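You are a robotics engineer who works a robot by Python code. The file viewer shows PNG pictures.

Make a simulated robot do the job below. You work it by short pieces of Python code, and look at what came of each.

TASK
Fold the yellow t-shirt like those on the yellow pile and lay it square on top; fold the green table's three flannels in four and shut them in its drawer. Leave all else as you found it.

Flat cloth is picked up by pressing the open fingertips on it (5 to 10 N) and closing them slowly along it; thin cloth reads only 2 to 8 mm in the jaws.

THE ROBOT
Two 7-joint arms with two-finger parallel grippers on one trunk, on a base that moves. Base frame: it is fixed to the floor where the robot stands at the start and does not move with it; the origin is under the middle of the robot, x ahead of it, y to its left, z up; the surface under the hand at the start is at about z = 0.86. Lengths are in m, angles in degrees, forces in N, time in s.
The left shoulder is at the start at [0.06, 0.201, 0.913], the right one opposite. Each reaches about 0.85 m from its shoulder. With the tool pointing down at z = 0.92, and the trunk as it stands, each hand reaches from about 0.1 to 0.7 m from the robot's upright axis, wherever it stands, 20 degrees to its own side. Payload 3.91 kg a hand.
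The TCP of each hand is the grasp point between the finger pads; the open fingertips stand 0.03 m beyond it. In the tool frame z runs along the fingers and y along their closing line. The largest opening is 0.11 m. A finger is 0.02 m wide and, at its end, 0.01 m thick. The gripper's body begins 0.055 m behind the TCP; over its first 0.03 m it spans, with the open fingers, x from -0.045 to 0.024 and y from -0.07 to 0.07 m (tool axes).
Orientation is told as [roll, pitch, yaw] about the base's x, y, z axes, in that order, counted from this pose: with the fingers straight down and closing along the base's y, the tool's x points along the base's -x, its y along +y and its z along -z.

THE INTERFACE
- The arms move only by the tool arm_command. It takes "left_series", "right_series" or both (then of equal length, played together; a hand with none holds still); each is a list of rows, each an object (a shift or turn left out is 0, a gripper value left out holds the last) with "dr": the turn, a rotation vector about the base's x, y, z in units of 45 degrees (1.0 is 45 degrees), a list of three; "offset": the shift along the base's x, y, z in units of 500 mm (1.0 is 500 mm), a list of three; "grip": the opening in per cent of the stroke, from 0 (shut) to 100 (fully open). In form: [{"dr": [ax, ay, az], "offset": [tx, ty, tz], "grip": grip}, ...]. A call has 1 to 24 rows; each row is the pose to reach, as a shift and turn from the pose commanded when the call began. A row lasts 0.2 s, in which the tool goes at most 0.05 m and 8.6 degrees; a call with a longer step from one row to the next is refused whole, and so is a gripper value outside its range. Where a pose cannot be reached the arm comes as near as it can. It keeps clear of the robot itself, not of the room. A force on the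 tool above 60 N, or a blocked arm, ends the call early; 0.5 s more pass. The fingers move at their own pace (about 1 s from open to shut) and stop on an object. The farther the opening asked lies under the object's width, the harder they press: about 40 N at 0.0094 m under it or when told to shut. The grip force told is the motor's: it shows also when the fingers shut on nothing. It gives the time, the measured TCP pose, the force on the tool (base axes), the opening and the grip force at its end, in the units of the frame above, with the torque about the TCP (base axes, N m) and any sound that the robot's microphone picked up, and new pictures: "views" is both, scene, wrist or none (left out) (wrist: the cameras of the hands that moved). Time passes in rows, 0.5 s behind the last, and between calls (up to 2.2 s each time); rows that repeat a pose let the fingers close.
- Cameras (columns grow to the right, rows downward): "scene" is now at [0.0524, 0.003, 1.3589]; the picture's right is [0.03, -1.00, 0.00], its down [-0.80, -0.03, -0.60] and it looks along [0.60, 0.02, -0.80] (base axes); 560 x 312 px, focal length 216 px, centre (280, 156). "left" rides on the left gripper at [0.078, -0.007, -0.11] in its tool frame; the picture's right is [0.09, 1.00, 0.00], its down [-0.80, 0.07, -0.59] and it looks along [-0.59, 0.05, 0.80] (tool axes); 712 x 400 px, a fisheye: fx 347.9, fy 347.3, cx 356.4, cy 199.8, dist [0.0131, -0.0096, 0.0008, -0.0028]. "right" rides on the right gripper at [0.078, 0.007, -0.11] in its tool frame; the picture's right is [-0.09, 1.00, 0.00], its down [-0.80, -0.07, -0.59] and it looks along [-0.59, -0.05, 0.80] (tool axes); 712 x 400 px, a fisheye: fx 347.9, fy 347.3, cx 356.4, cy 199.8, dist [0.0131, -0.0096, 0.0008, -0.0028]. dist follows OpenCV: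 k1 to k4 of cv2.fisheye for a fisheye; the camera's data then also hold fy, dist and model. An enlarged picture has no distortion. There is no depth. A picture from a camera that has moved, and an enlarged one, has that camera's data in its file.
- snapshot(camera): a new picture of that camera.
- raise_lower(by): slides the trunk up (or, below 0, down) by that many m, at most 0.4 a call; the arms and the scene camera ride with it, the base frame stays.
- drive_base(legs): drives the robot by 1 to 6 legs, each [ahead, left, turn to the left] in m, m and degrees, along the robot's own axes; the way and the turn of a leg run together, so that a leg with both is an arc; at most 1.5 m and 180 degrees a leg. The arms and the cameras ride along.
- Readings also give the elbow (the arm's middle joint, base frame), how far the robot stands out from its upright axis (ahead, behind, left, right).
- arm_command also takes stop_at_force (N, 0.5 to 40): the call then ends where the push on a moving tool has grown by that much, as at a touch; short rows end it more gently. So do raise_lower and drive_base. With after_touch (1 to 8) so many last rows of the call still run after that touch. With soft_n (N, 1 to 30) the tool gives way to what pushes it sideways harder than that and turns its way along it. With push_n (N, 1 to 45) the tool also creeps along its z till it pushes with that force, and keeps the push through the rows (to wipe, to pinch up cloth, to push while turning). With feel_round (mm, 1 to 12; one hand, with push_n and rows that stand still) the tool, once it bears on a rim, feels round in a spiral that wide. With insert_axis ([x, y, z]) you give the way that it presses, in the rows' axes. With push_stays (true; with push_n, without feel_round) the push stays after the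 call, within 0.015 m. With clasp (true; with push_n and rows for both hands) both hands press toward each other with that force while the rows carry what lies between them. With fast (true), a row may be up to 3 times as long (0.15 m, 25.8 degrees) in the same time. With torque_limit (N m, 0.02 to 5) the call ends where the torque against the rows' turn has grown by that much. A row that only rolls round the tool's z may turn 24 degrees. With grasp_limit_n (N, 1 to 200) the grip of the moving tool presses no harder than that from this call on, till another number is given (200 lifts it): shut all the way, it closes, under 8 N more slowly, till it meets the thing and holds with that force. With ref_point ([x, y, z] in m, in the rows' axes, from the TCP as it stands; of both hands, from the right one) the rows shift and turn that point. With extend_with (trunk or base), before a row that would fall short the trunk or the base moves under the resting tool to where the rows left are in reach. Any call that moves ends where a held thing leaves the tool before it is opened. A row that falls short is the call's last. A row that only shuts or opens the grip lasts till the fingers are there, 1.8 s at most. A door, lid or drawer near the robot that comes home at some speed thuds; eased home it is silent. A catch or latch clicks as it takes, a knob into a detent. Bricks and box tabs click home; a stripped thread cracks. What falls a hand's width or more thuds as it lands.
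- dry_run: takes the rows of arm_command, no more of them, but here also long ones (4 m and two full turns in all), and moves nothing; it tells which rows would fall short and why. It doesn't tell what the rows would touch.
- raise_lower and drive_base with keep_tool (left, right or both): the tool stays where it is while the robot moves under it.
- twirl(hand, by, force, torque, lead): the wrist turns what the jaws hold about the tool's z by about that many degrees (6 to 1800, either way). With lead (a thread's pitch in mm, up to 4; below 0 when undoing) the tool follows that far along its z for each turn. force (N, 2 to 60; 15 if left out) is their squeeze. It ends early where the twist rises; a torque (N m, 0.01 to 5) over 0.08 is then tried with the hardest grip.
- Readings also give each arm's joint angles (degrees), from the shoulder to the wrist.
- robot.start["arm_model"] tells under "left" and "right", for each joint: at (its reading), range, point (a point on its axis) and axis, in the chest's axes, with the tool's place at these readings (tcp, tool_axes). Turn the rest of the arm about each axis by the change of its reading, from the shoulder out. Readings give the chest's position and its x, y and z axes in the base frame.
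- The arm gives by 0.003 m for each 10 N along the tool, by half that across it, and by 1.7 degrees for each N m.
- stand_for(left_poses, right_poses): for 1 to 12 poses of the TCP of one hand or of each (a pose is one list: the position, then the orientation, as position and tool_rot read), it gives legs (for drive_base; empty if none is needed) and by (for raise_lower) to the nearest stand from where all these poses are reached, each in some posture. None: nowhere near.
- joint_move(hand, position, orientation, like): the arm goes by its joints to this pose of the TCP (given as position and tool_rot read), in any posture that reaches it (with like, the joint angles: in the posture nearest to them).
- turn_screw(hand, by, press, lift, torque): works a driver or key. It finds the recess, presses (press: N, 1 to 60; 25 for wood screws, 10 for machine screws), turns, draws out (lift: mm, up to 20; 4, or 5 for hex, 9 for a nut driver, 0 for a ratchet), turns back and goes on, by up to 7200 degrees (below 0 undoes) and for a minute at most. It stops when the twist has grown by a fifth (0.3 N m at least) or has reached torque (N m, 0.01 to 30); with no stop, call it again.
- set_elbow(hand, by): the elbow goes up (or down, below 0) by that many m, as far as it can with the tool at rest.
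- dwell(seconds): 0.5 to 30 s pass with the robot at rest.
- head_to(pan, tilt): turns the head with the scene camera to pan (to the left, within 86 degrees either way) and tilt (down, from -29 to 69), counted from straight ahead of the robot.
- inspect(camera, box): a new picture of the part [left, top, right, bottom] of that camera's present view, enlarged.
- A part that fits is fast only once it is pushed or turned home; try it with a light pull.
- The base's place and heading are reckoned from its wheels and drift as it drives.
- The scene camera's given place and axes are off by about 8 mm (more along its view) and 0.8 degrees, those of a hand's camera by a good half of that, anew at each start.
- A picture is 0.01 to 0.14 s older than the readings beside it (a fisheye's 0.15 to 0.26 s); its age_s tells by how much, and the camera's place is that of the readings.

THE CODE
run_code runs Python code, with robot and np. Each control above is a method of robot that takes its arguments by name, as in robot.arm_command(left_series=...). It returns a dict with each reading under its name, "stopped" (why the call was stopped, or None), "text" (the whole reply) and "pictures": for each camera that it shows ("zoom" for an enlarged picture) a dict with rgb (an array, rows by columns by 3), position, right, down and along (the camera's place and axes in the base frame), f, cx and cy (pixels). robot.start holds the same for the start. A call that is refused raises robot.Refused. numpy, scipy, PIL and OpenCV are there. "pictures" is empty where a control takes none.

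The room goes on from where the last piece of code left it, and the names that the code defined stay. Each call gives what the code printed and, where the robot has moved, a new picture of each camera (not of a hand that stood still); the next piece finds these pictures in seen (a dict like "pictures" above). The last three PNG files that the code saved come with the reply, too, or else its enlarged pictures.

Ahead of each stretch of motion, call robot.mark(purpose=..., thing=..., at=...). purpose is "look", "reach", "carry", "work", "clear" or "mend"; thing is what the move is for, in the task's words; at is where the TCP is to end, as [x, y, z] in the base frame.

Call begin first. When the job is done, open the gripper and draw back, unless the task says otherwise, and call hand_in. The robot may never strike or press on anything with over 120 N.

Request:
begin()

```text
The code runs in /workdir/runs/start0.
clock: 0.0
left_position: [0.3876, 0.2196, 0.9904]
left_tool_rot: [0.0, 0.1, 0.0]
left_force: [0.0, 0.0, 0.0]
left_moment: [0.0, 0.0, 0.0]
left_opening: 0.1102
left_gripper_force: 0.1
left_joint angles: [-11.8, 5.2, 2.2, 96.7, -19.7, 83.5, 17.2]
left_elbow: [0.09, 0.311, 1.231]
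right_position: [0.4739, -0.1182, 0.9905]
right_tool_rot: [0.1, -0.2, 0.1]
right_force: [0.0, 0.0, 0.0]
right_moment: [0.0, 0.0, 0.0]
right_opening: 0.1102
right_gripper_force: 0.1
right_joint angles: [-15.7, 25.3, 10.8, 77.8, -22.7, 86.6, 28.9]
right_elbow: [0.199, -0.27, 1.214]
trunk travel left (down, up): [-0.357, 0.233]
robot x, y, heading: [-0.0009, -0.0013, 0.1]
stands out: [0.52, 0.29, 0.38, 0.34]
chest position: [0.0015, 0.0002, 0.9129]
chest axes: [[1.0, 0.0, -0.0016], [0.0, 1.0, -0.0002], [0.0016, 0.0002, 1.0]]
head pan, tilt: [1.9, 53.2]
at 0 s; pictures: scene, right, left
```

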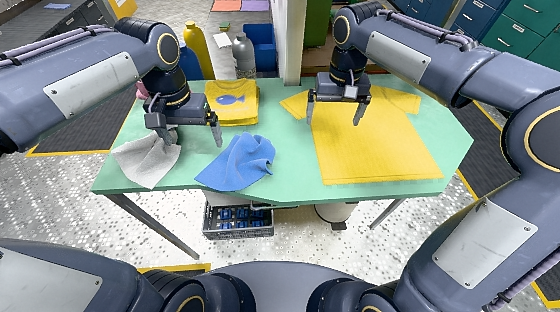

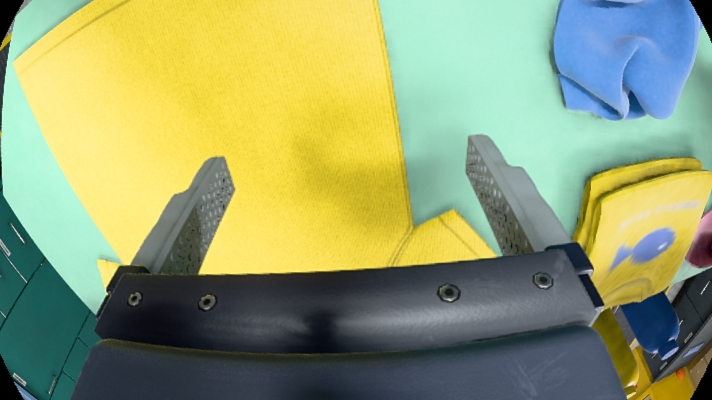

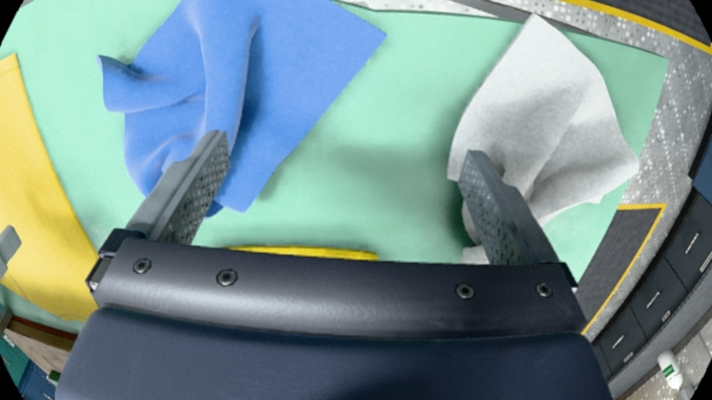

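```python
import json
from PIL import Image
print({k:(v if k not in('pictures','text') else '...') for k,v in robot.start.items()})
for k,v in robot.start['pictures'].items(): print(k,{a:b for a,b in v.items() if a!='rgb'})
r=robot.inspect(camera='scene',box=[80,50,290,210])
r=robot.inspect(camera='scene',box=[260,50,490,210])
r=robot.inspect(camera='scene',box=[170,160,380,270])
print(r['text'])
```

```text
{'stopped': None, 'text': '...', 'clock': 0.0, 'left_position': [0.3876, 0.2196, 0.9904], 'left_tool_rot': [0.0, 0.1, 0.0], 'left_force': [0.0, 0.0, 0.0], 'left_moment': [0.0, 0.0, 0.0], 'left_opening': 0.1102, 'left_gripper_force': 0.1, 'left_joint angles': [-11.8, 5.2, 2.2, 96.7, -19.7, 83.5, 17.2], 'left_elbow': [0.09, 0.311, 1.231], 'right_position': [0.4739, -0.1182, 0.9905], 'right_tool_rot': [0.1, -0.2, 0.1], 'right_force': [0.0, 0.0, 0.0], 'right_moment': [0.0, 0.0, 0.0], 'right_opening': 0.1102, 'right_gripper_force': 0.1, 'right_joint angles': [-15.7, 25.3, 10.8, 77.8, -22.7, 86.6, 28.9], 'right_elbow': [0.199, -0.27, 1.214], 'trunk travel left (down, up)': [-0.357, 0.233], 'robot x, y, heading': [-0.0009, -0.0013, 0.1], 'stands out': [0.52, 0.29, 0.38, 0.34], 'chest position': [0.0015, 0.0002, 0.9129], 'chest axes': [[1.0, 0.0, -0.0016], [0.0, 1.0, -0.0002], [0.0016, 0.0002, 1.0]], 'head pan, tilt': [1.9, 53.2], 'pictures': '...', 'arm_model': {'left': {'at': [-11.79, 5.17, 2.18, 96.75, -19.73, 83.52, 17.16], 'range': [[-129.0, 129.0], [-84.0, 118.0], [-147.0, 147.0], [2.0, 152.0], [-164.0, 164.0], [-115.0, 115.0], [-172.0, 172.0]], 'point': [[0.0588, 0.146, -0.1508], [0.0585, 0.2012, 0.0004], [0.0673, 0.234, 0.0959], [0.0878, 0.3107, 0.3188], [0.1826, 0.2814, 0.3077], [0.3841, 0.2192, 0.2841], [0.3842, 0.2192, 0.2141]], 'axis': [[-0.0015, 0.3427, 0.9395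], [0.2049, 0.9196, -0.3351], [-0.0867, -0.324, -0.9421], [0.2418, 0.9105, -0.3354], [-0.9496, 0.2932, 0.1112], [0.295, 0.9555, 0.0002], [-0.0016, 0.0003, 1.0]], 'slides': [False, False, False, False, False, False, False], 'tcp': [0.3844, 0.2192, 0.0791], 'tool_axes': [[-1.0, -0.0001, -0.0016], [-0.0001, 1.0, -0.0003], [0.0016, -0.0003, -1.0]]}, 'right': {'at': [-15.71, 25.25, 10.76, 77.75, -22.65, 86.57, 28.89], 'range': [[-129.0, 129.0], [-84.0, 118.0], [-147.0, 147.0], [2.0, 152.0], [-164.0, 164.0], [-115.0, 115.0], [-172.0, 172.0]], 'point': [[0.0588, -0.1464, -0.1509], [0.0585, -0.2016, 0.0003], [0.1, -0.2221, 0.0905], [0.1969, -0.2698, 0.301], [0.2841, -0.2216, 0.2957], [0.4695, -0.119, 0.2843], [0.4699, -0.1189, 0.2143]], 'axis': [[0.0015, 0.3431, -0.9393], [-0.2714, 0.9042, 0.3299], [0.4093, -0.2018, 0.8898], [-0.4292, 0.818, 0.3829], [0.8737, 0.4836, -0.0537], [-0.4844, 0.8749, -0.0018], [0.0062, 0.0014, -1.0]], 'slides': [False, False, False, False, False, False, False], 'tcp': [0.4707, -0.1187, 0.0793], 'tool_axes': [[-1.0, -0.0014, -0.0062], [-0.0014, 1.0, 0.0014], [0.0062, 0.0014, -1.0]]}}}
scene {'position': array([0.0524, 0.003 , 1.3589]), 'right': array([ 3.330e-02, -9.994e-01,  2.000e-04]), 'down': array([-0.8008, -0.0268, -0.5984]), 'along': array([ 0.5981,  0.0198, -0.8012]), 'f': 215.5, 'cx': 280.0, 'cy': 156.0, 'age_s': 0.092}
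right {'position': array([ 0.3945, -0.1122,  1.1001]), 'right': array([0.0865, 0.9962, 0.0013]), 'down': array([ 0.8   , -0.0703,  0.596 ]), 'along': array([ 0.5938, -0.0506, -0.8031]), 'f': 347.9, 'cx': 356.4, 'cy': 199.8, 'fy': 347.3, 'dist': array([ 0.0131, -0.0096,  0.0008, -0.0028]), 'model': 'fisheye', 'age_s': 0.207}
left {'position': array([0.3101, 0.2128, 1.1017]), 'right': array([-8.830e-02,  9.961e-01, -1.000e-04]), 'down': array([0.8027, 0.0712, 0.5923]), 'along': array([ 0.5899,  0.0521, -0.8058]), 'f': 347.9, 'cx': 356.4, 'cy': 199.8, 'fy': 347.3, 'dist': array([ 0.0131, -0.0096,  0.0008, -0.0028]), 'model': 'fisheye', 'age_s': 0.179}
2.67 times; it has an f, cx and cy of its own
at 0 s; pictures: 002_zoom.png, 003_zoom.png, 004_zoom.png
```

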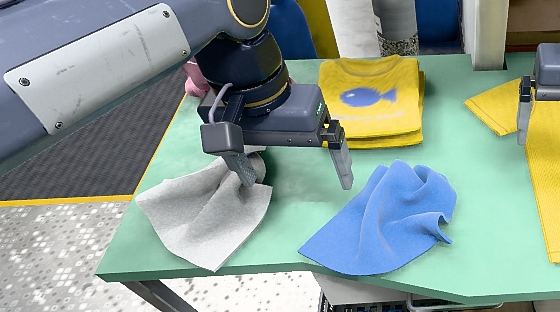

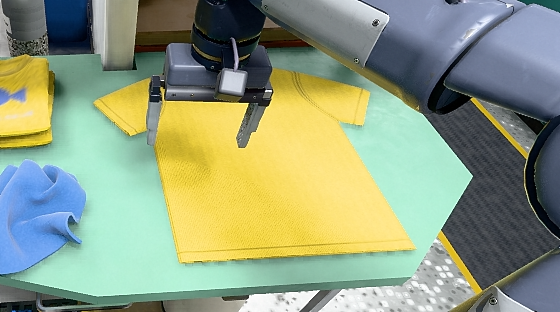

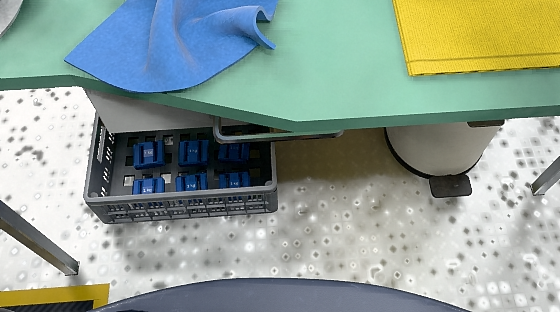

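```python
import cv2, os
from PIL import Image
def ray(p,u,v):
    u=np.asarray(u,float);v=np.asarray(v,float)
    if p.get('model')=='fisheye':
        x=(u-p['cx'])/p['f']; y=(v-p['cy'])/p['fy']
        td=np.hypot(x,y); th=td.copy(); k=p['dist']
        for _ in range(12):
            th=td/(1+k[0]*th**2+k[1]*th**4+k[2]*th**6+k[3]*th**8)
        s=np.sin(th)/np.maximum(td,1e-9)
        a,b,c=x*s,y*s,np.cos(th)
    else:
        a=(u-p['cx'])/p['f']; b=(v-p['cy'])/p.get('fy',p['f']); c=np.ones_like(a)
    d=a[...,None]*np.array(p['right'])+b[...,None]*np.array(p['down'])+c[...,None]*np.array(p['along'])
    return d/np.linalg.norm(d,axis=-1,keepdims=True)
def onz(p,u,v,z):
    d=ray(p,u,v); o=np.array(p['position'])
    return o+d*((z-o[2])/d[...,2])[...,None]
def proj(p,P):
    P=np.asarray(P,float)-np.array(p['position'])
    a=P@np.array(p['right']);b=P@np.array(p['down']);c=P@np.array(p['along'])
    if p.get('model')=='fisheye':
        r=np.hypot(a,b); th=np.arctan2(r,c); k=p['dist']
        td=th*(1+k[0]*th**2+k[1]*th**4+k[2]*th**6+k[3]*th**8)
        td=np.where(th>1.35,10,td)
        s=td/np.maximum(r,1e-9)
        return np.stack([p['cx']+p['f']*a*s,p['cy']+p['fy']*b*s],-1)
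    c=np.where(c<1e-3,1e-6,c)
    return np.stack([p['cx']+p['f']*a/c,p['cy']+p.get('fy',p['f'])*b/c],-1)
def ortho(p,xr,yr,z,res=0.001,grid=0.05,name=None):
    xs=np.arange(xr[1],xr[0],-res); ys=np.arange(yr[1],yr[0],-res)
    X,Y=np.meshgrid(xs,ys,indexing='ij')
    uv=proj(p,np.stack([X,Y,np.full_like(X,z)],-1)).astype(np.float32)
    im=cv2.remap(np.ascontiguousarray(p['rgb']),uv[...,0]-0.5,uv[...,1]-0.5,cv2.INTER_CUBIC)
    if grid:
        ov=im.copy()
        for x in np.arange(np.ceil(xr[0]/grid-1e-6)*grid,xr[1],grid):
            r=int(round((xr[1]-x)/res)); cv2.line(ov,(0,r),(im.shape[1],r),(0,0,0),1)
        for y in np.arange(np.ceil(yr[0]/grid-1e-6)*grid,yr[1],grid):
            c=int(round((yr[1]-y)/res)); cv2.line(ov,(c,0),(c,im.shape[0]),(0,0,0),1)
        im=cv2.addWeighted(im,0.75,ov,0.25,0)
        for x in np.arange(np.ceil(xr[0]/grid-1e-6)*grid,xr[1],grid):
            r=int(round((xr[1]-x)/res)); cv2.putText(im,'%.2f'%x,(2,r-2),cv2.FONT_HERSHEY_SIMPLEX,0.4,(255,0,0),1)
        for y in np.arange(np.ceil(yr[0]/grid-1e-6)*grid,yr[1],grid):
            c=int(round((yr[1]-y)/res)); cv2.putText(im,'%.2f'%y,(c+2,12),cv2.FONT_HERSHEY_SIMPLEX,0.4,(255,0,0),1)
    if name: Image.fromarray(im).save(name)
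    return im
def tri(obs):
    A=np.zeros((3,3));b=np.zeros(3)
    for p,u,v in obs:
        d=ray(p,u,v);M=np.eye(3)-np.outer(d,d);A+=M;b+=M@np.array(p['position'])
    X=np.linalg.solve(A,b)
    return X,[np.round(proj(p,X)-np.array([u,v]),1) for p,u,v in obs]
def mosaic(cam,xr,yr,z,res=0.001,grid=0.05,name=None):
    # sharp top-down picture from an enlarged picture
    p=robot.snapshot(camera=cam)['pictures'][cam]
    C=np.array([[x,y,z] for x in xr for y in yr]); uv=proj(p,C)
    H,W=p['rgb'].shape[:2]
    box=[int(max(0,uv[:,0].min()-2)),int(max(0,uv[:,1].min()-2)),int(min(W,uv[:,0].max()+2)),int(min(H,uv[:,1].max()+2))]
    q=robot.inspect(camera=cam,box=box)['pictures']['zoom']
    return ortho(q,xr,yr,z,res,grid,name),q
S0=robot.start['pictures']
ortho(S0['scene'],(0.2,0.85),(-0.65,0.65),0.86,0.001,name='a.png')
ortho(S0['right'],(0.2,0.85),(-0.65,0.65),0.86,0.001,name='b.png')
ortho(S0['left'],(0.2,0.85),(-0.65,0.65),0.86,0.001,name='c.png')
```

```text
at 0 s; pictures: a.png, b.png, c.png
```

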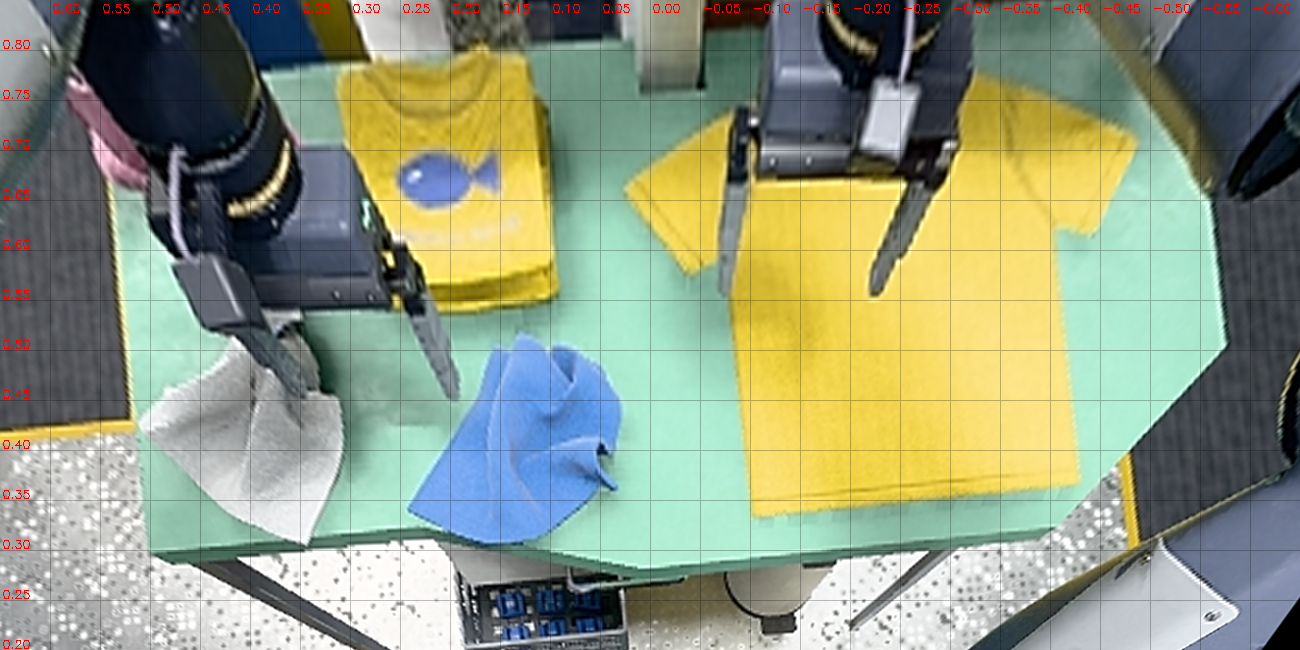

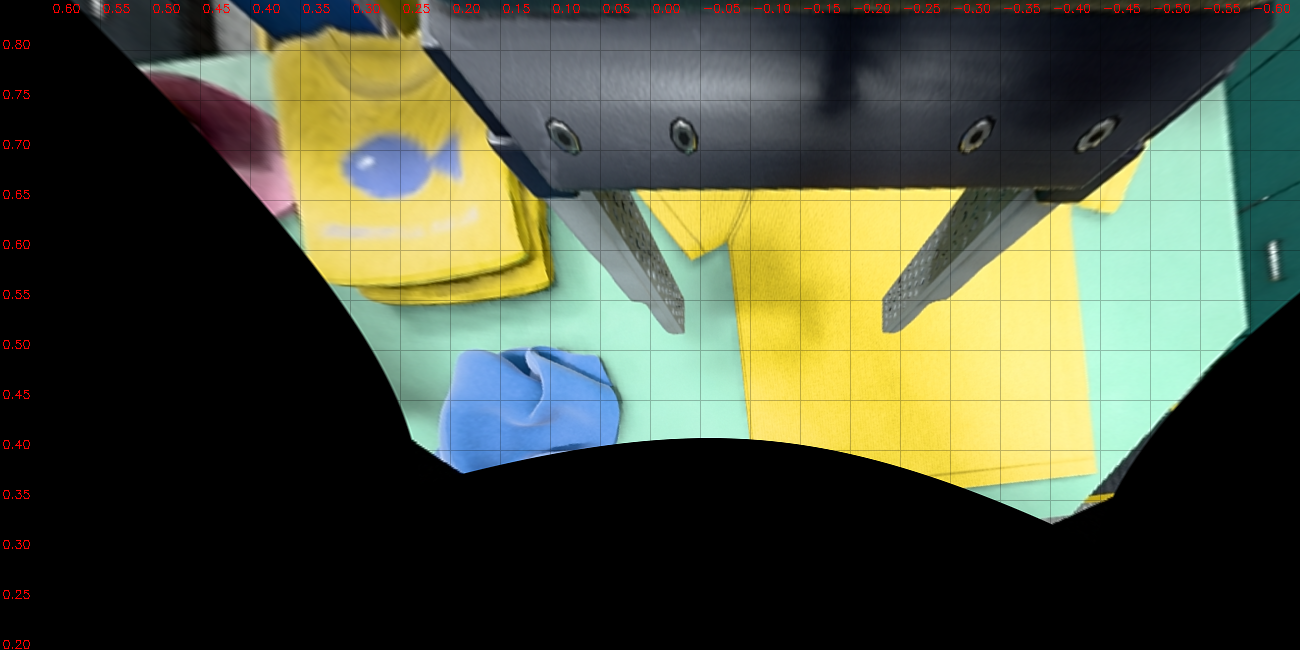

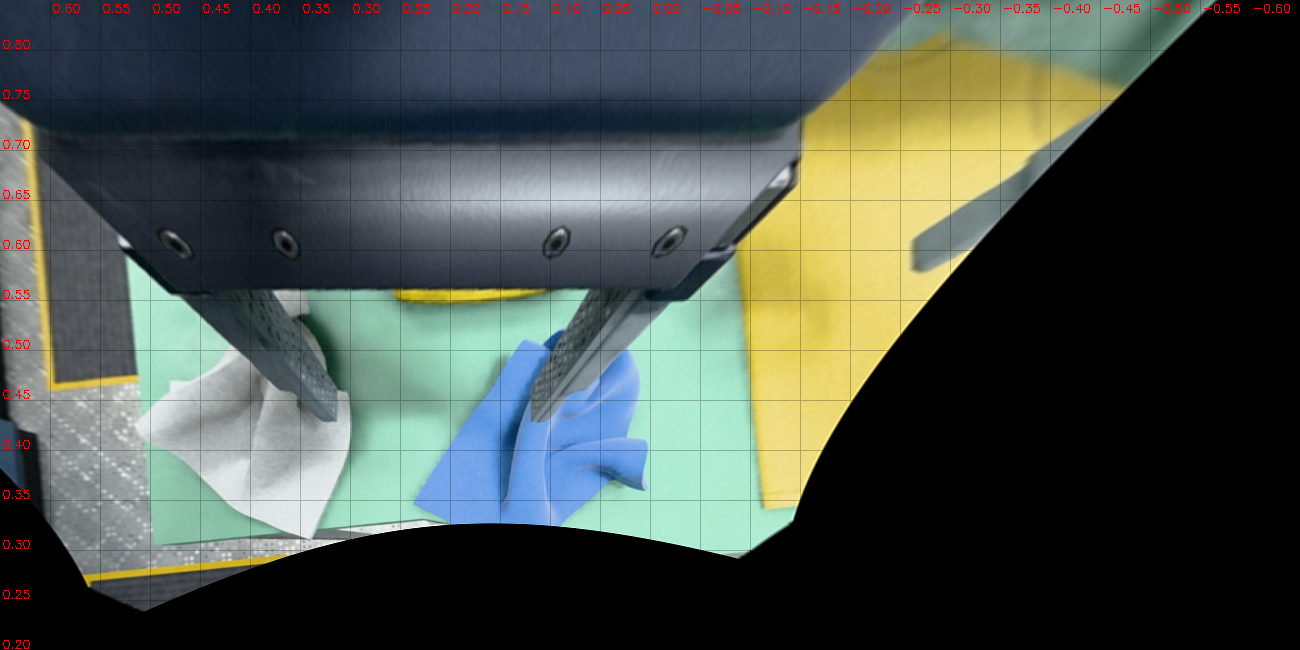

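```python
r=robot.inspect(camera='scene',box=[185,70,280,135]); Zp=r['pictures']['zoom']
r=robot.inspect(camera='right',box=[540,140,712,320]); Zp2=r['pictures']['zoom']
r=robot.inspect(camera='left',box=[200,215,400,285]); Zp3=r['pictures']['zoom']
print({a:b for a,b in Zp2.items() if a!='rgb'},Zp2['rgb'].shape)
```

```text
{'position': array([ 0.3945, -0.1122,  1.1001]), 'right': array([0.0865, 0.9962, 0.0013]), 'down': array([ 0.8   , -0.0703,  0.596 ]), 'along': array([ 0.5938, -0.0506, -0.8031]), 'f': 596.4, 'cx': -347.6, 'cy': 260.2, 'age_s': 0.207} (712, 712, 3)
at 0 s; pictures: 005_zoom.png, 006_zoom.png, 007_zoom.png
```

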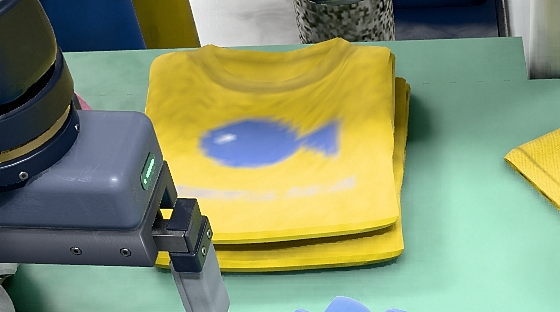

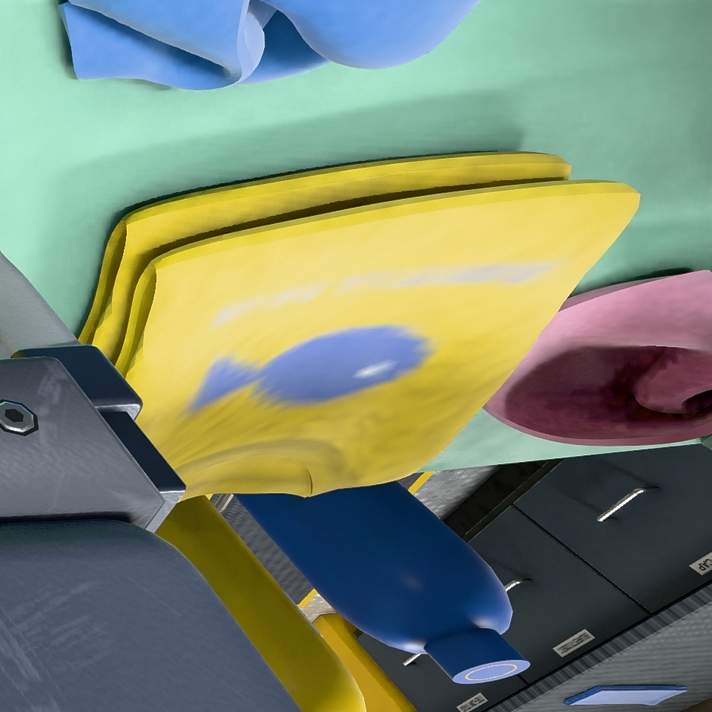

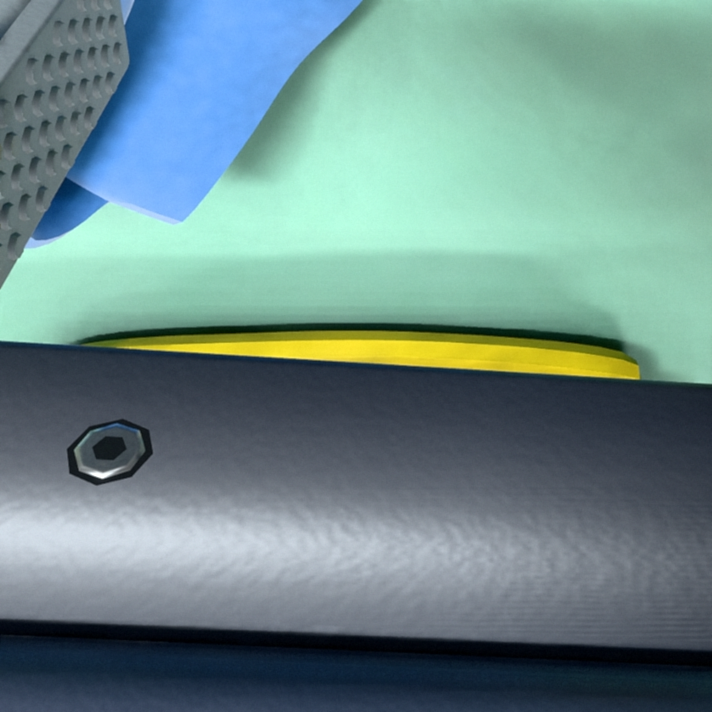

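```python
print(tri([(Zp,226,137),(Zp2,373,371)]))
print(tri([(Zp,396,224),(Zp2,156,262)]))
print(tri([(Zp,401,250),(Zp2,126,222)]))
print(tri([(Zp,341,120),(Zp2,190,410)]))
print(tri([(Zp,337,157),(Zp2,222,358)]))
# flat things: shirt corners
print(tri([(S0['scene'],444,177),(S0['right'],14,63)]))
print(tri([(S0['scene'],299,120),(S0['right'],454,209)]))
print(tri([(S0['scene'],323,184),(S0['left'],16,54)]))
print(tri([(S0['scene'],91,191),(S0['left'],669,59)]))
robot.mark(purpose='look',thing='green table',at=[0.3876,0.2196,0.9904])
r=robot.head_to(pan=0,tilt=20); H1=r['pictures']['scene']
Image.fromarray(H1['rgb']).resize((1120,624),Image.LANCZOS).save('a.png')
print(r['text'])
```

```text
(array([0.63954895, 0.22111162, 0.89479032]), [array([-0.4, -6.3]), array([-3.4, -8.7])])
(array([0.56808461, 0.09593184, 0.88435254]), [array([-1.6, -8.2]), array([ -5.3, -11.6])])
(array([0.56176022, 0.093607  , 0.86419857]), [array([-1.5, -5.4]), array([-4. , -7.3])])
(array([0.65891579, 0.14193838, 0.89686881]), [array([ 0. , -6.6]), array([-2.5, -9. ])])
(array([0.62058249, 0.14013604, 0.89612815]), [array([-0.5, -7.8]), array([ -3.8, -10.9])])
(array([ 0.37594174, -0.43798241,  0.85727942]), [array([ 1.8, -1.6]), array([ 3.9, -4.7])])
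(array([ 0.59019494, -0.04139897,  0.85227008]), [array([-0.6, -1.5]), array([-2.7, -5. ])])
(array([ 0.33812124, -0.10154122,  0.8652882 ]), [array([ 0.5, -1.5]), array([ 1.7, -4.1])])
(array([0.30402881, 0.5144845 , 0.84390443]), [array([-0.1, -0.1]), array([-0.2, -0.2])])
clock: 1.4
left_position: [0.3876, 0.2199, 0.9907]
left_tool_rot: [-0.1, 0.2, 0.0]
left_force: [-0.2, -0.2, -0.2]
left_moment: [0.02, -0.02, 0.0]
left_opening: 0.1102
left_gripper_force: 0.2
left_joint angles: [-11.8, 5.2, 2.2, 96.7, -19.7, 83.6, 17.1]
left_elbow: [0.09, 0.311, 1.231]
right_position: [0.4739, -0.118, 0.9908]
right_tool_rot: [0.0, -0.1, 0.1]
right_force: [0.1, 0.0, -0.1]
right_moment: [0.0, 0.02, 0.0]
right_opening: 0.1102
right_gripper_force: 0.0
right_joint angles: [-15.7, 25.3, 10.8, 77.6, -22.6, 86.7, 28.9]
right_elbow: [0.199, -0.269, 1.214]
trunk travel left (down, up): [-0.357, 0.233]
robot x, y, heading: [-0.0009, -0.0013, 0.1]
stands out: [0.52, 0.29, 0.38, 0.34]
chest position: [0.0015, 0.0002, 0.9129]
chest axes: [[1.0, 0.0, -0.0016], [0.0, 1.0, -0.0002], [0.0016, 0.0002, 1.0]]
head pan, tilt: [0.0, 19.9]
at 1 s; pictures: scene, a.png
```

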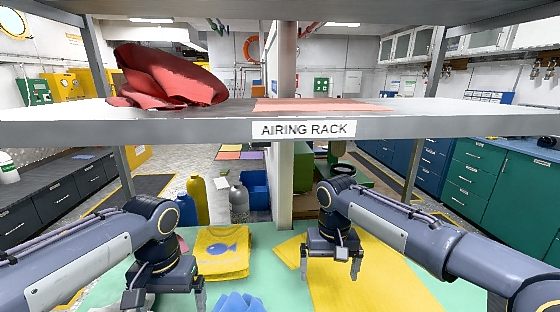

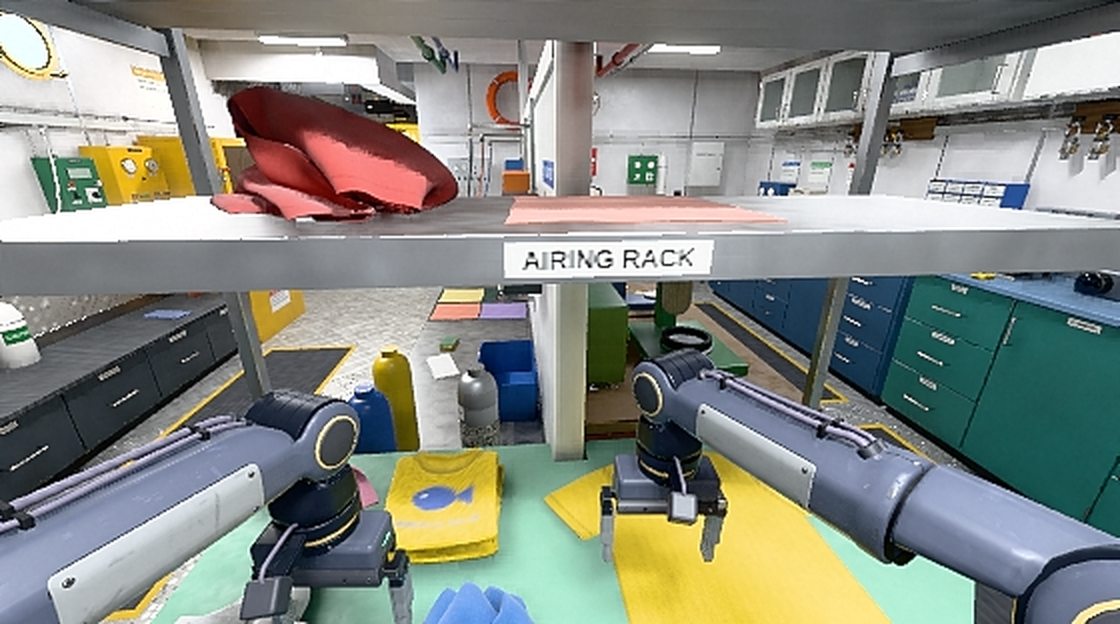

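```python
print({a:b for a,b in H1.items() if a!='rgb'})
R1=robot.inspect(camera='scene',box=[235,85,375,163])['pictures']['zoom']
R1b=robot.inspect(camera='scene',box=[0,0,280,250])['pictures']['zoom']
R1c=robot.inspect(camera='scene',box=[280,0,560,250])['pictures']['zoom']
```

```text
{'position': array([7.5200e-02, 4.0000e-04, 1.4135e+00]), 'right': array([ 3.e-04, -1.e+00,  2.e-04]), 'down': array([-3.425e-01, -3.000e-04, -9.395e-01]), 'along': array([ 9.395e-01,  2.000e-04, -3.425e-01]), 'f': 215.5, 'cx': 280.0, 'cy': 156.0, 'age_s': 0.08}
at 1 s; pictures: 010_zoom.png, 011_zoom.png, 012_zoom.png
```

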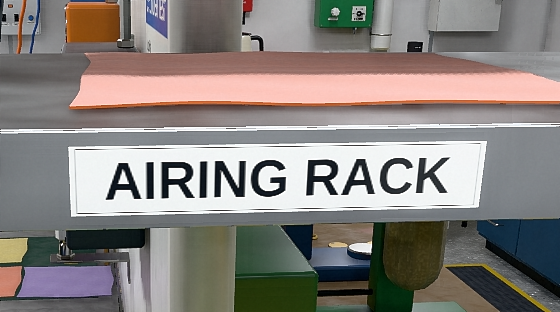

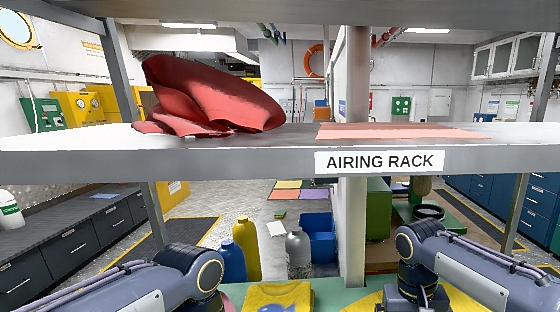

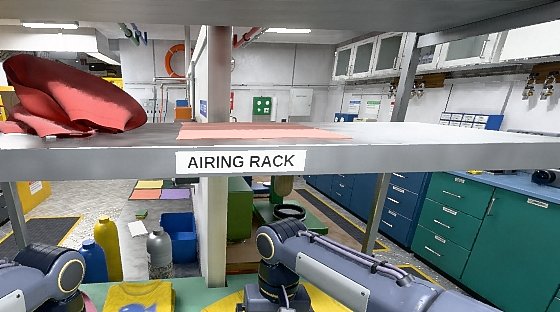

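```python
r=robot.head_to(pan=0,tilt=42); H2=r['pictures']['scene']
print({a:b for a,b in H2.items() if a!='rgb'})
R2=robot.inspect(camera='scene',box=[235,0,395,90])['pictures']['zoom']
```

```text
{'position': array([6.3500e-02, 4.0000e-04, 1.3755e+00]), 'right': array([ 3.e-04, -1.e+00,  2.e-04]), 'down': array([-6.714e-01, -4.000e-04, -7.411e-01]), 'along': array([ 7.411e-01,  1.000e-04, -6.714e-01]), 'f': 215.5, 'cx': 280.0, 'cy': 156.0, 'age_s': 0.105}
at 3 s; pictures: scene, 014_zoom.png
```

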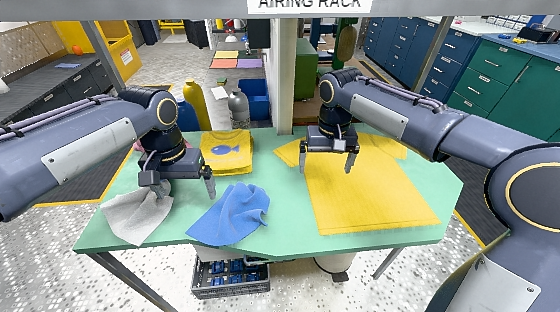

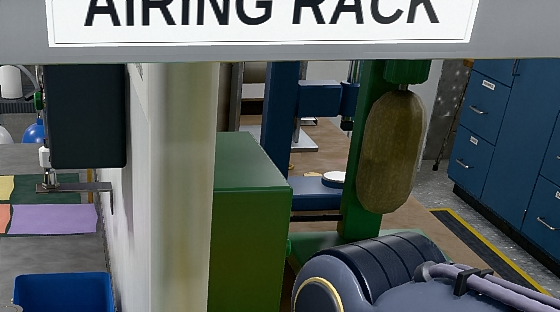

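```python
A,e=tri([(R1,71,217),(R2,49,47)]);print(A,e)
B,e=tri([(R1,479,207),(R2,471,42)]);print(B,e)
# rail's lower edge on that plane
def onx(p,u,v,x):
    d=ray(p,u,v);o=np.array(p['position']);return o+d*((x-o[0])/d[0])
print(onx(R1,71,229,A[0]),onx(R1,479,220,B[0]),onx(R2,49,65,A[0]),onx(R1,71,132,A[0]))
print(onx(H1,0,148,A[0]-0.03),onx(H1,559,135,A[0]+0.04))
# posts
print(tri([(H1,130,197),(H2,121,83)]))
print(tri([(H1,284,230),(H2,286,134),(S0['scene'],292,85)]))
```

```text
[0.39159402 0.04152114 1.3252268 ] [array([1., 0.]), array([-1., -0.])]
[ 0.41148751 -0.12076238  1.32385695] [array([2.6, 0.1]), array([-2.6,  0. ])]
[0.39159402 0.04208545 1.32049287] [ 0.41148751 -0.12038275  1.31847662] [0.39159402 0.04172296 1.31950481] [0.39159402 0.04048947 1.35752824]
[0.36159402 0.39141034 1.32086131] [ 0.43159402 -0.47360143  1.32170169]
(array([0.34090338, 0.21192815, 1.25502941]), [array([ 0.1, -0. ]), array([-0.1, -0. ])])
(array([ 0.70367067, -0.01753063,  0.90427294]), [array([1.1, 0.1]), array([-1.1,  0. ]), array([ 0. , -0.2])])
at 3 s; pictures: none, as the robot has not moved
```

```python
s=S0['scene']
np.set_printoptions(precision=4,suppress=True,linewidth=150)
for n,(u,v) in dict(crateL=(207,240),crateR=(273,236),pedal=(339,229),legL=(197,259),legR=(371,229)).items(): print(n,onz(s,u,v,0))
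print('base front',[onz(s,280,261,z) for z in (0.2,0.3,0.4)])
print('crate top',tri([(s,202,231),(H2,190,289)]),tri([(s,273,227),(H2,269,282)]))
for n,(u,v) in dict(nr=(397,224),fr=(392,47),fl=(153,55),nl=(160,240),eye=(226,137)).items(): print(n,onz(Zp,u,v,0.893))
for n,(u,v) in dict(nr=(156,262),nl=(638,195),eye=(373,371)).items(): print(n,onz(Zp2,u,v,0.893))
D1=robot.inspect(camera='scene',box=[170,225,370,312])['pictures']['zoom']
Z=robot.inspect(camera='scene',box=[260,110,480,250])['pictures']['zoom']
print(robot.stand_for(left_poses=[[0.66,0.01,0.89,0,0,0],[0.37,-0.42,0.89,0,0,0],[0.76,-0.16,0.89,0,0,0]],right_poses=[[0.70,-0.47,0.89,0,0,0],[0.345,-0.11,0.89,0,0,0],[0.77,-0.3,0.89,0,0,0]])['text'])
```

```text
crateL [0.4132 0.46   0.    ]
crateR [0.4504 0.0592 0.    ]
pedal [ 0.5072 -0.3529  0.    ]
legL [0.3055 0.4928 0.    ]
legR [ 0.5139 -0.5538  0.    ]
base front [array([0.2729, 0.0102, 0.2   ]), array([0.2539, 0.0095, 0.3   ]), array([0.2348, 0.0089, 0.4   ])]
crate top (array([0.3572, 0.374 , 0.359 ]), [array([-0.5, -0.1]), array([0.5, 0.1])]) (array([0.3499, 0.042 , 0.4676]), [array([-0.1, -0. ]), array([0.1, 0. ])])
nr [0.5511 0.0918 0.893 ]
fr [0.7458 0.1147 0.893 ]
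fl [0.7294 0.2946 0.893 ]
nl [0.5312 0.2425 0.893 ]
eye [0.635  0.2204 0.893 ]
nr [0.5677 0.0924 0.893 ]
nl [0.5498 0.2712 0.893 ]
eye [0.6484 0.2296 0.893 ]
legs: None
by: None
at 3 s; pictures: scene, 016_zoom.png, 017_zoom.png
```

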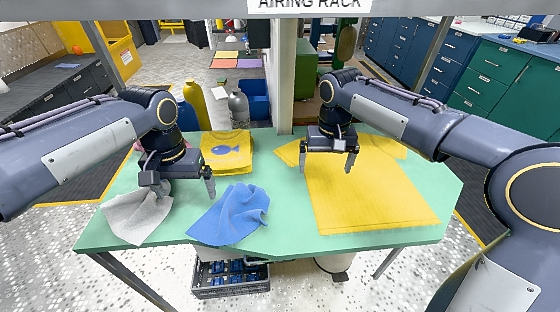

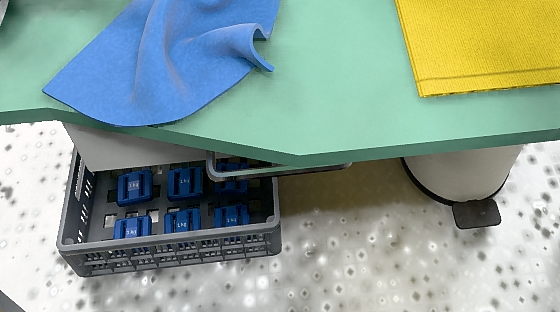

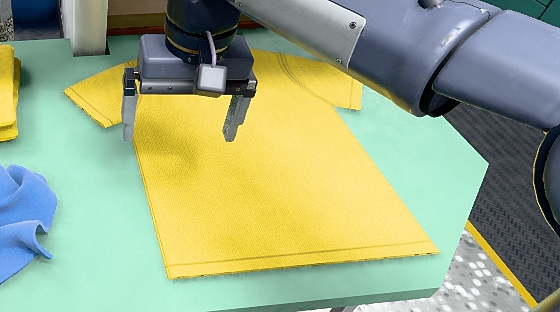

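```python
from scipy.spatial.transform import Rotation as Rot, Slerp
from scipy.interpolate import CubicSpline, PchipInterpolator
R0=np.diag([-1.,1,-1])
def E(r,p,y): return Rot.from_euler('xyz',[r,p,y],degrees=True)
def lean(yaw,tilt=0,toward=0):
    # tool yawed by yaw; fingers point tilt degrees off the vertical toward the compass direction 'toward'
    a=np.radians(toward); ax=np.array([np.sin(a),-np.cos(a),0])
    return Rot.from_rotvec(ax*np.radians(tilt))*E(0,0,yaw)
def zax(R): return R.apply([0,0,-1.])
def tcp_from_tip(tip,R): return np.array(tip,float)-0.03*zax(R)
ST={}
def upd(r):
    for k,v in r.items():
        if k not in('pictures','text'): ST[k]=v
    return r
upd(r)
def cur(h): return np.array(ST[h+'_position'],float),E(*ST[h+'_tool_rot'])
def brief(r):
    upd(r)
    print('t',r.get('clock'),'stopped',r.get('stopped'),'base',r.get('robot x, y, heading'),'chest z',r['chest position'][2])
    for h in('left','right'):
        print(' ',h,r[h+'_position'],r[h+'_tool_rot'],'F',r[h+'_force'],'open',r[h+'_opening'],'gf',r[h+'_gripper_force'],'elb',r[h+'_elbow'],'q',r[h+'_joint angles'])
    known=('clock','left_','right_','trunk','robot x','stands','chest','head')
    for l in r['text'].split('\n'):
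        if not l.startswith(known): print('  >',l)
    return r
AM=robot.start['arm_model']
def fk(h,q,chest=None,axes=None):
    m=AM[h]; R=np.eye(3); t=np.zeros(3); pts=[]; axs=[]
    for i in range(7):
        p=R@np.array(m['point'][i])+t; a=R@np.array(m['axis'][i]); a/=np.linalg.norm(a)
        pts.append(p);axs.append(a)
        Ri=Rot.from_rotvec(a*np.radians(q[i]-m['at'][i])).as_matrix()
        R=Ri@R; t=Ri@(t-p)+p
    tcp=R@np.array(m['tcp'])+t; T=R@np.array(m['tool_axes']).T
    C=np.array(ST['chest axes']).T if axes is None else axes; c=np.array(ST['chest position']) if chest is None else np.array(chest)
    return C@tcp+c,C@T,np.array(pts)@C.T+c,np.array(axs)@C.T
def ik(h,P,R,q0,chest=None,axes=None,it=60):
    q=np.array(q0,float); rg=np.array(AM[h]['range']); Rt=R.as_matrix()@R0
    for _ in range(it):
        tcp,T,pts,axs=fk(h,q,chest,axes)
        e=np.r_[P-tcp,0.3*Rot.from_matrix(Rt@T.T).as_rotvec()]
        if np.linalg.norm(e)<2e-4: break
        J=np.vstack([np.cross(axs,tcp-pts).T,0.3*axs.T])
        dq=J.T@np.linalg.solve(J@J.T+4e-4*np.eye(6),e)
        q=np.clip(q+np.clip(np.degrees(dq),-10,10),rg[:,0]+1,rg[:,1]-1)
    return q,np.linalg.norm(e),pts
def rows_from(h,poses,start=None):
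    p0,r0=cur(h) if start is None else start
    out=[]
    for P in poses:
        d={'offset':[float(x) for x in (np.array(P[0])-p0)/0.5],'dr':[float(x) for x in (P[1]*r0.inv()).as_rotvec(degrees=True)/45]}
        if len(P)>2 and P[2] is not None: d['grip']=float(P[2])
        out.append(d)
    return out
print(fk('left',ST['left_joint angles'])[0],fk('right',ST['right_joint angles'])[0])
d=robot.dry_run(left_series=rows_from('left',[([0.62,0.1,0.9],E(0,0,0)),([0.75,0.1,0.9],E(0,0,0))]))
print(d)
```

```text
[0.386  0.2192 0.9915] [ 0.4723 -0.1176  0.9922]
{'stopped': None, 'text': 'left hand would fall short: row 2 (row 2: joint 4 at its end (1 is at the shoulder); short by 0.075 m and 0.0 degrees; no clear posture reaches the last pose from here; it does with the base 0.1 m ahead and 0.0 to the left and the trunk moved by 0.15; with extend_with the robot looks for a place from which the rows are in reach)', 'left hand would fall short': 'row 2 (row 2: joint 4 at its end (1 is at the shoulder); short by 0.075 m and 0.0 degrees; no clear posture reaches the last pose from here; it does with the base 0.1 m ahead and 0.0 to the left and the trunk moved by 0.15; with extend_with the robot looks for a place from which the rows are in reach)', 'pictures': {}}
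at 3 s; pictures: scene
```

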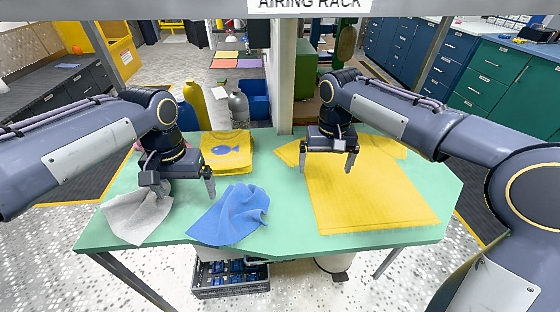

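```python
robot.mark(purpose='reach',thing='yellow t-shirt',at=[0.46,-0.02,0.99])
r=brief(robot.drive_base(legs=[[0.08,-0.27,5.0]]))
r=brief(robot.head_to(pan=0,tilt=53))
im,Z=mosaic('scene',(0.28,0.86),(-0.6,0.1),0.86,0.0007,name='a.png')
Image.fromarray(Z['rgb']).resize((1120,624),Image.LANCZOS).save('b.png')
```

```text
t 4.9 stopped None base [0.095, -0.2617, 5.2] chest z 0.9129
  left [0.4589, -0.0099, 0.9907] [0.0, 0.2, 5.2] F [-0.2, 0.4, -0.2] open 0.1102 gf 0.0 elb [0.154, 0.054, 1.231] q [-11.8, 5.2, 2.2, 96.7, -19.7, 83.6, 17.1]
  right [0.5753, -0.3386, 0.9908] [0.0, -0.1, 5.2] F [0.1, -0.2, 0.1] open 0.1102 gf 0.0 elb [0.315, -0.514, 1.214] q [-15.7, 25.3, 10.8, 77.6, -22.6, 86.7, 28.9]
t 6.0 stopped None base [0.095, -0.2616, 5.2] chest z 0.9129
  left [0.4588, -0.0096, 0.9907] [-0.1, 0.2, 5.2] F [0.0, 0.1, -0.3] open 0.1102 gf 0.1 elb [0.154, 0.054, 1.231] q [-11.8, 5.2, 2.2, 96.7, -19.7, 83.6, 17.1]
  right [0.5752, -0.3383, 0.9908] [0.0, -0.1, 5.2] F [0.1, -0.1, 0.0] open 0.1102 gf 0.1 elb [0.315, -0.514, 1.214] q [-15.8, 25.3, 10.8, 77.6, -22.6, 86.7, 28.9]
at 6 s; pictures: scene, right, left, a.png, b.png
```

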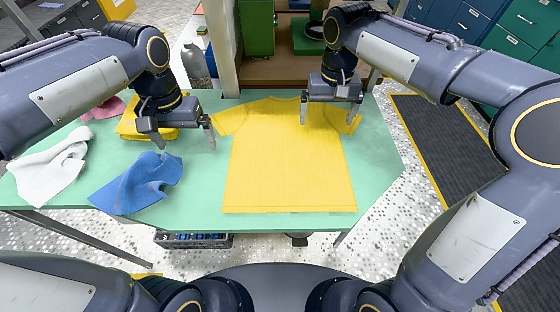

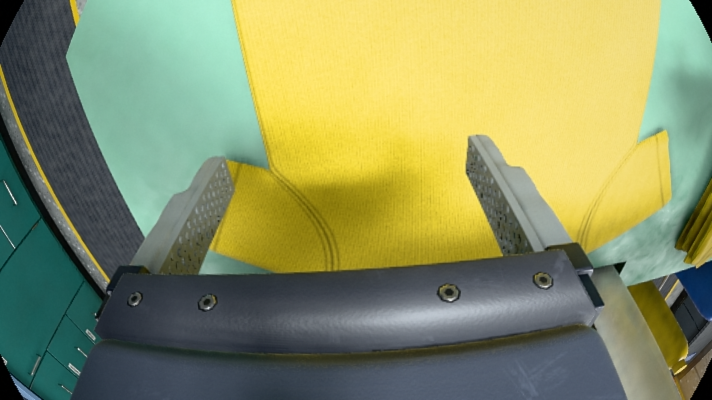

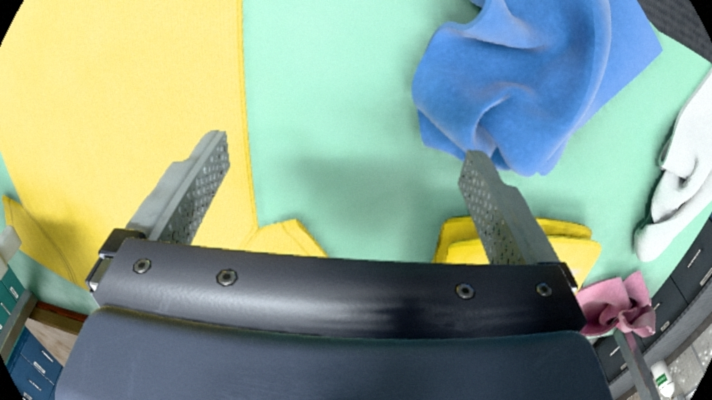

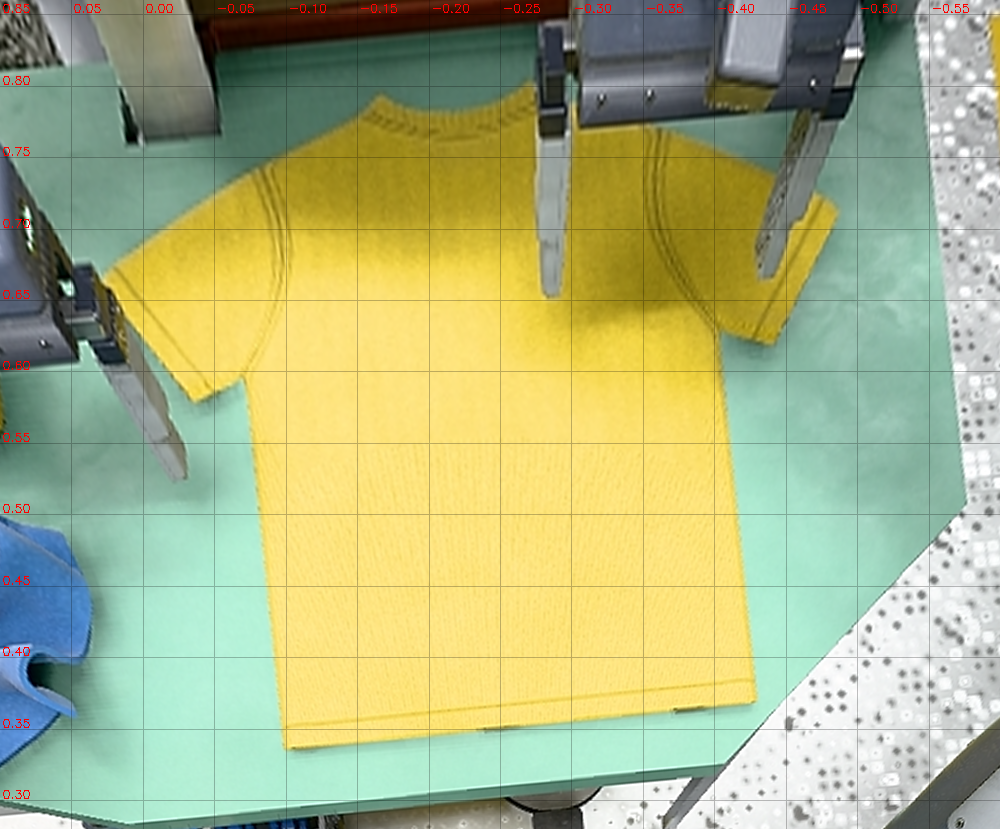

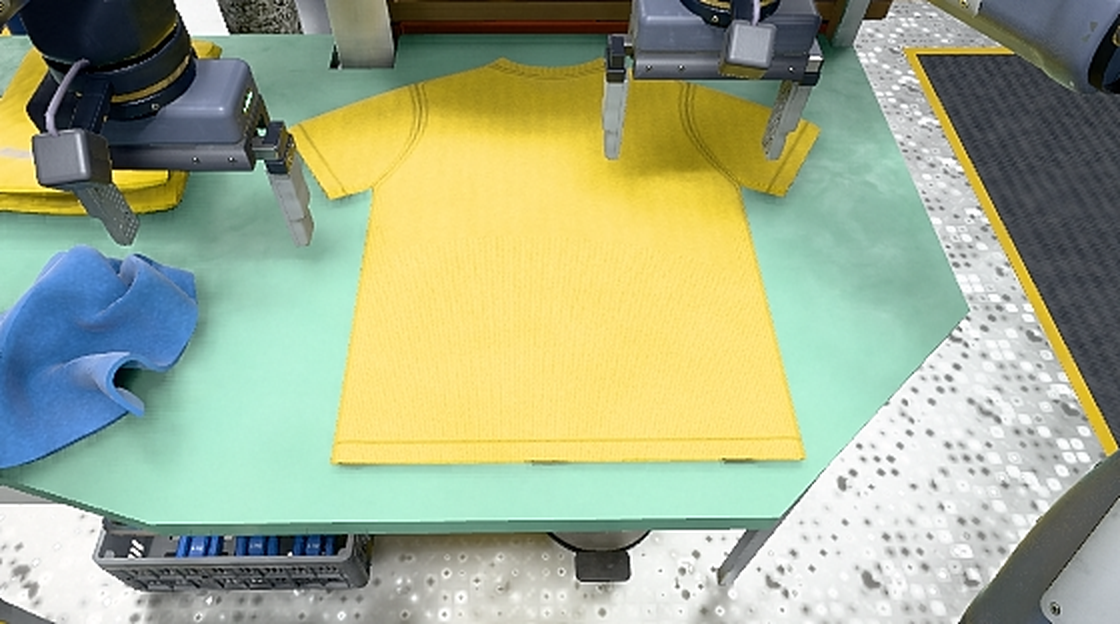

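```python
S1=dict(seen)
def tips(h,op=None):
    p,R=cur(h); T=R.as_matrix()@R0; op=ST[h+'_opening'] if op is None else op
    return np.array([p+T@np.array([sx*0.01,sy*(op/2+t),0.03]) for sy in(-1,1) for t in (0,0.01) for sx in(-1,1)])
def over(p,pts,scale=2):
    im=np.array(Image.fromarray(p['rgb']).resize((p['rgb'].shape[1]*scale,p['rgb'].shape[0]*scale),Image.LANCZOS))
    for u,v in proj(p,pts):
        if abs(u)<1e4 and abs(v)<1e4: cv2.circle(im,(int(round(u*scale)),int(round(v*scale))),2,(255,0,0),-1)
    return im
ZA=robot.inspect(camera='scene',box=[135,105,235,161])['pictures']['zoom']
ZB=robot.inspect(camera='scene',box=[280,85,380,141])['pictures']['zoom']
Image.fromarray(np.vstack([over(ZA,tips('left')),over(ZB,tips('right'))])).save('a.png')
Image.fromarray(over(S1['left'],tips('left'))).save('b.png')
Image.fromarray(over(S1['right'],tips('right'))).save('c.png')
```

```text
at 6 s; pictures: a.png, b.png, c.png
```

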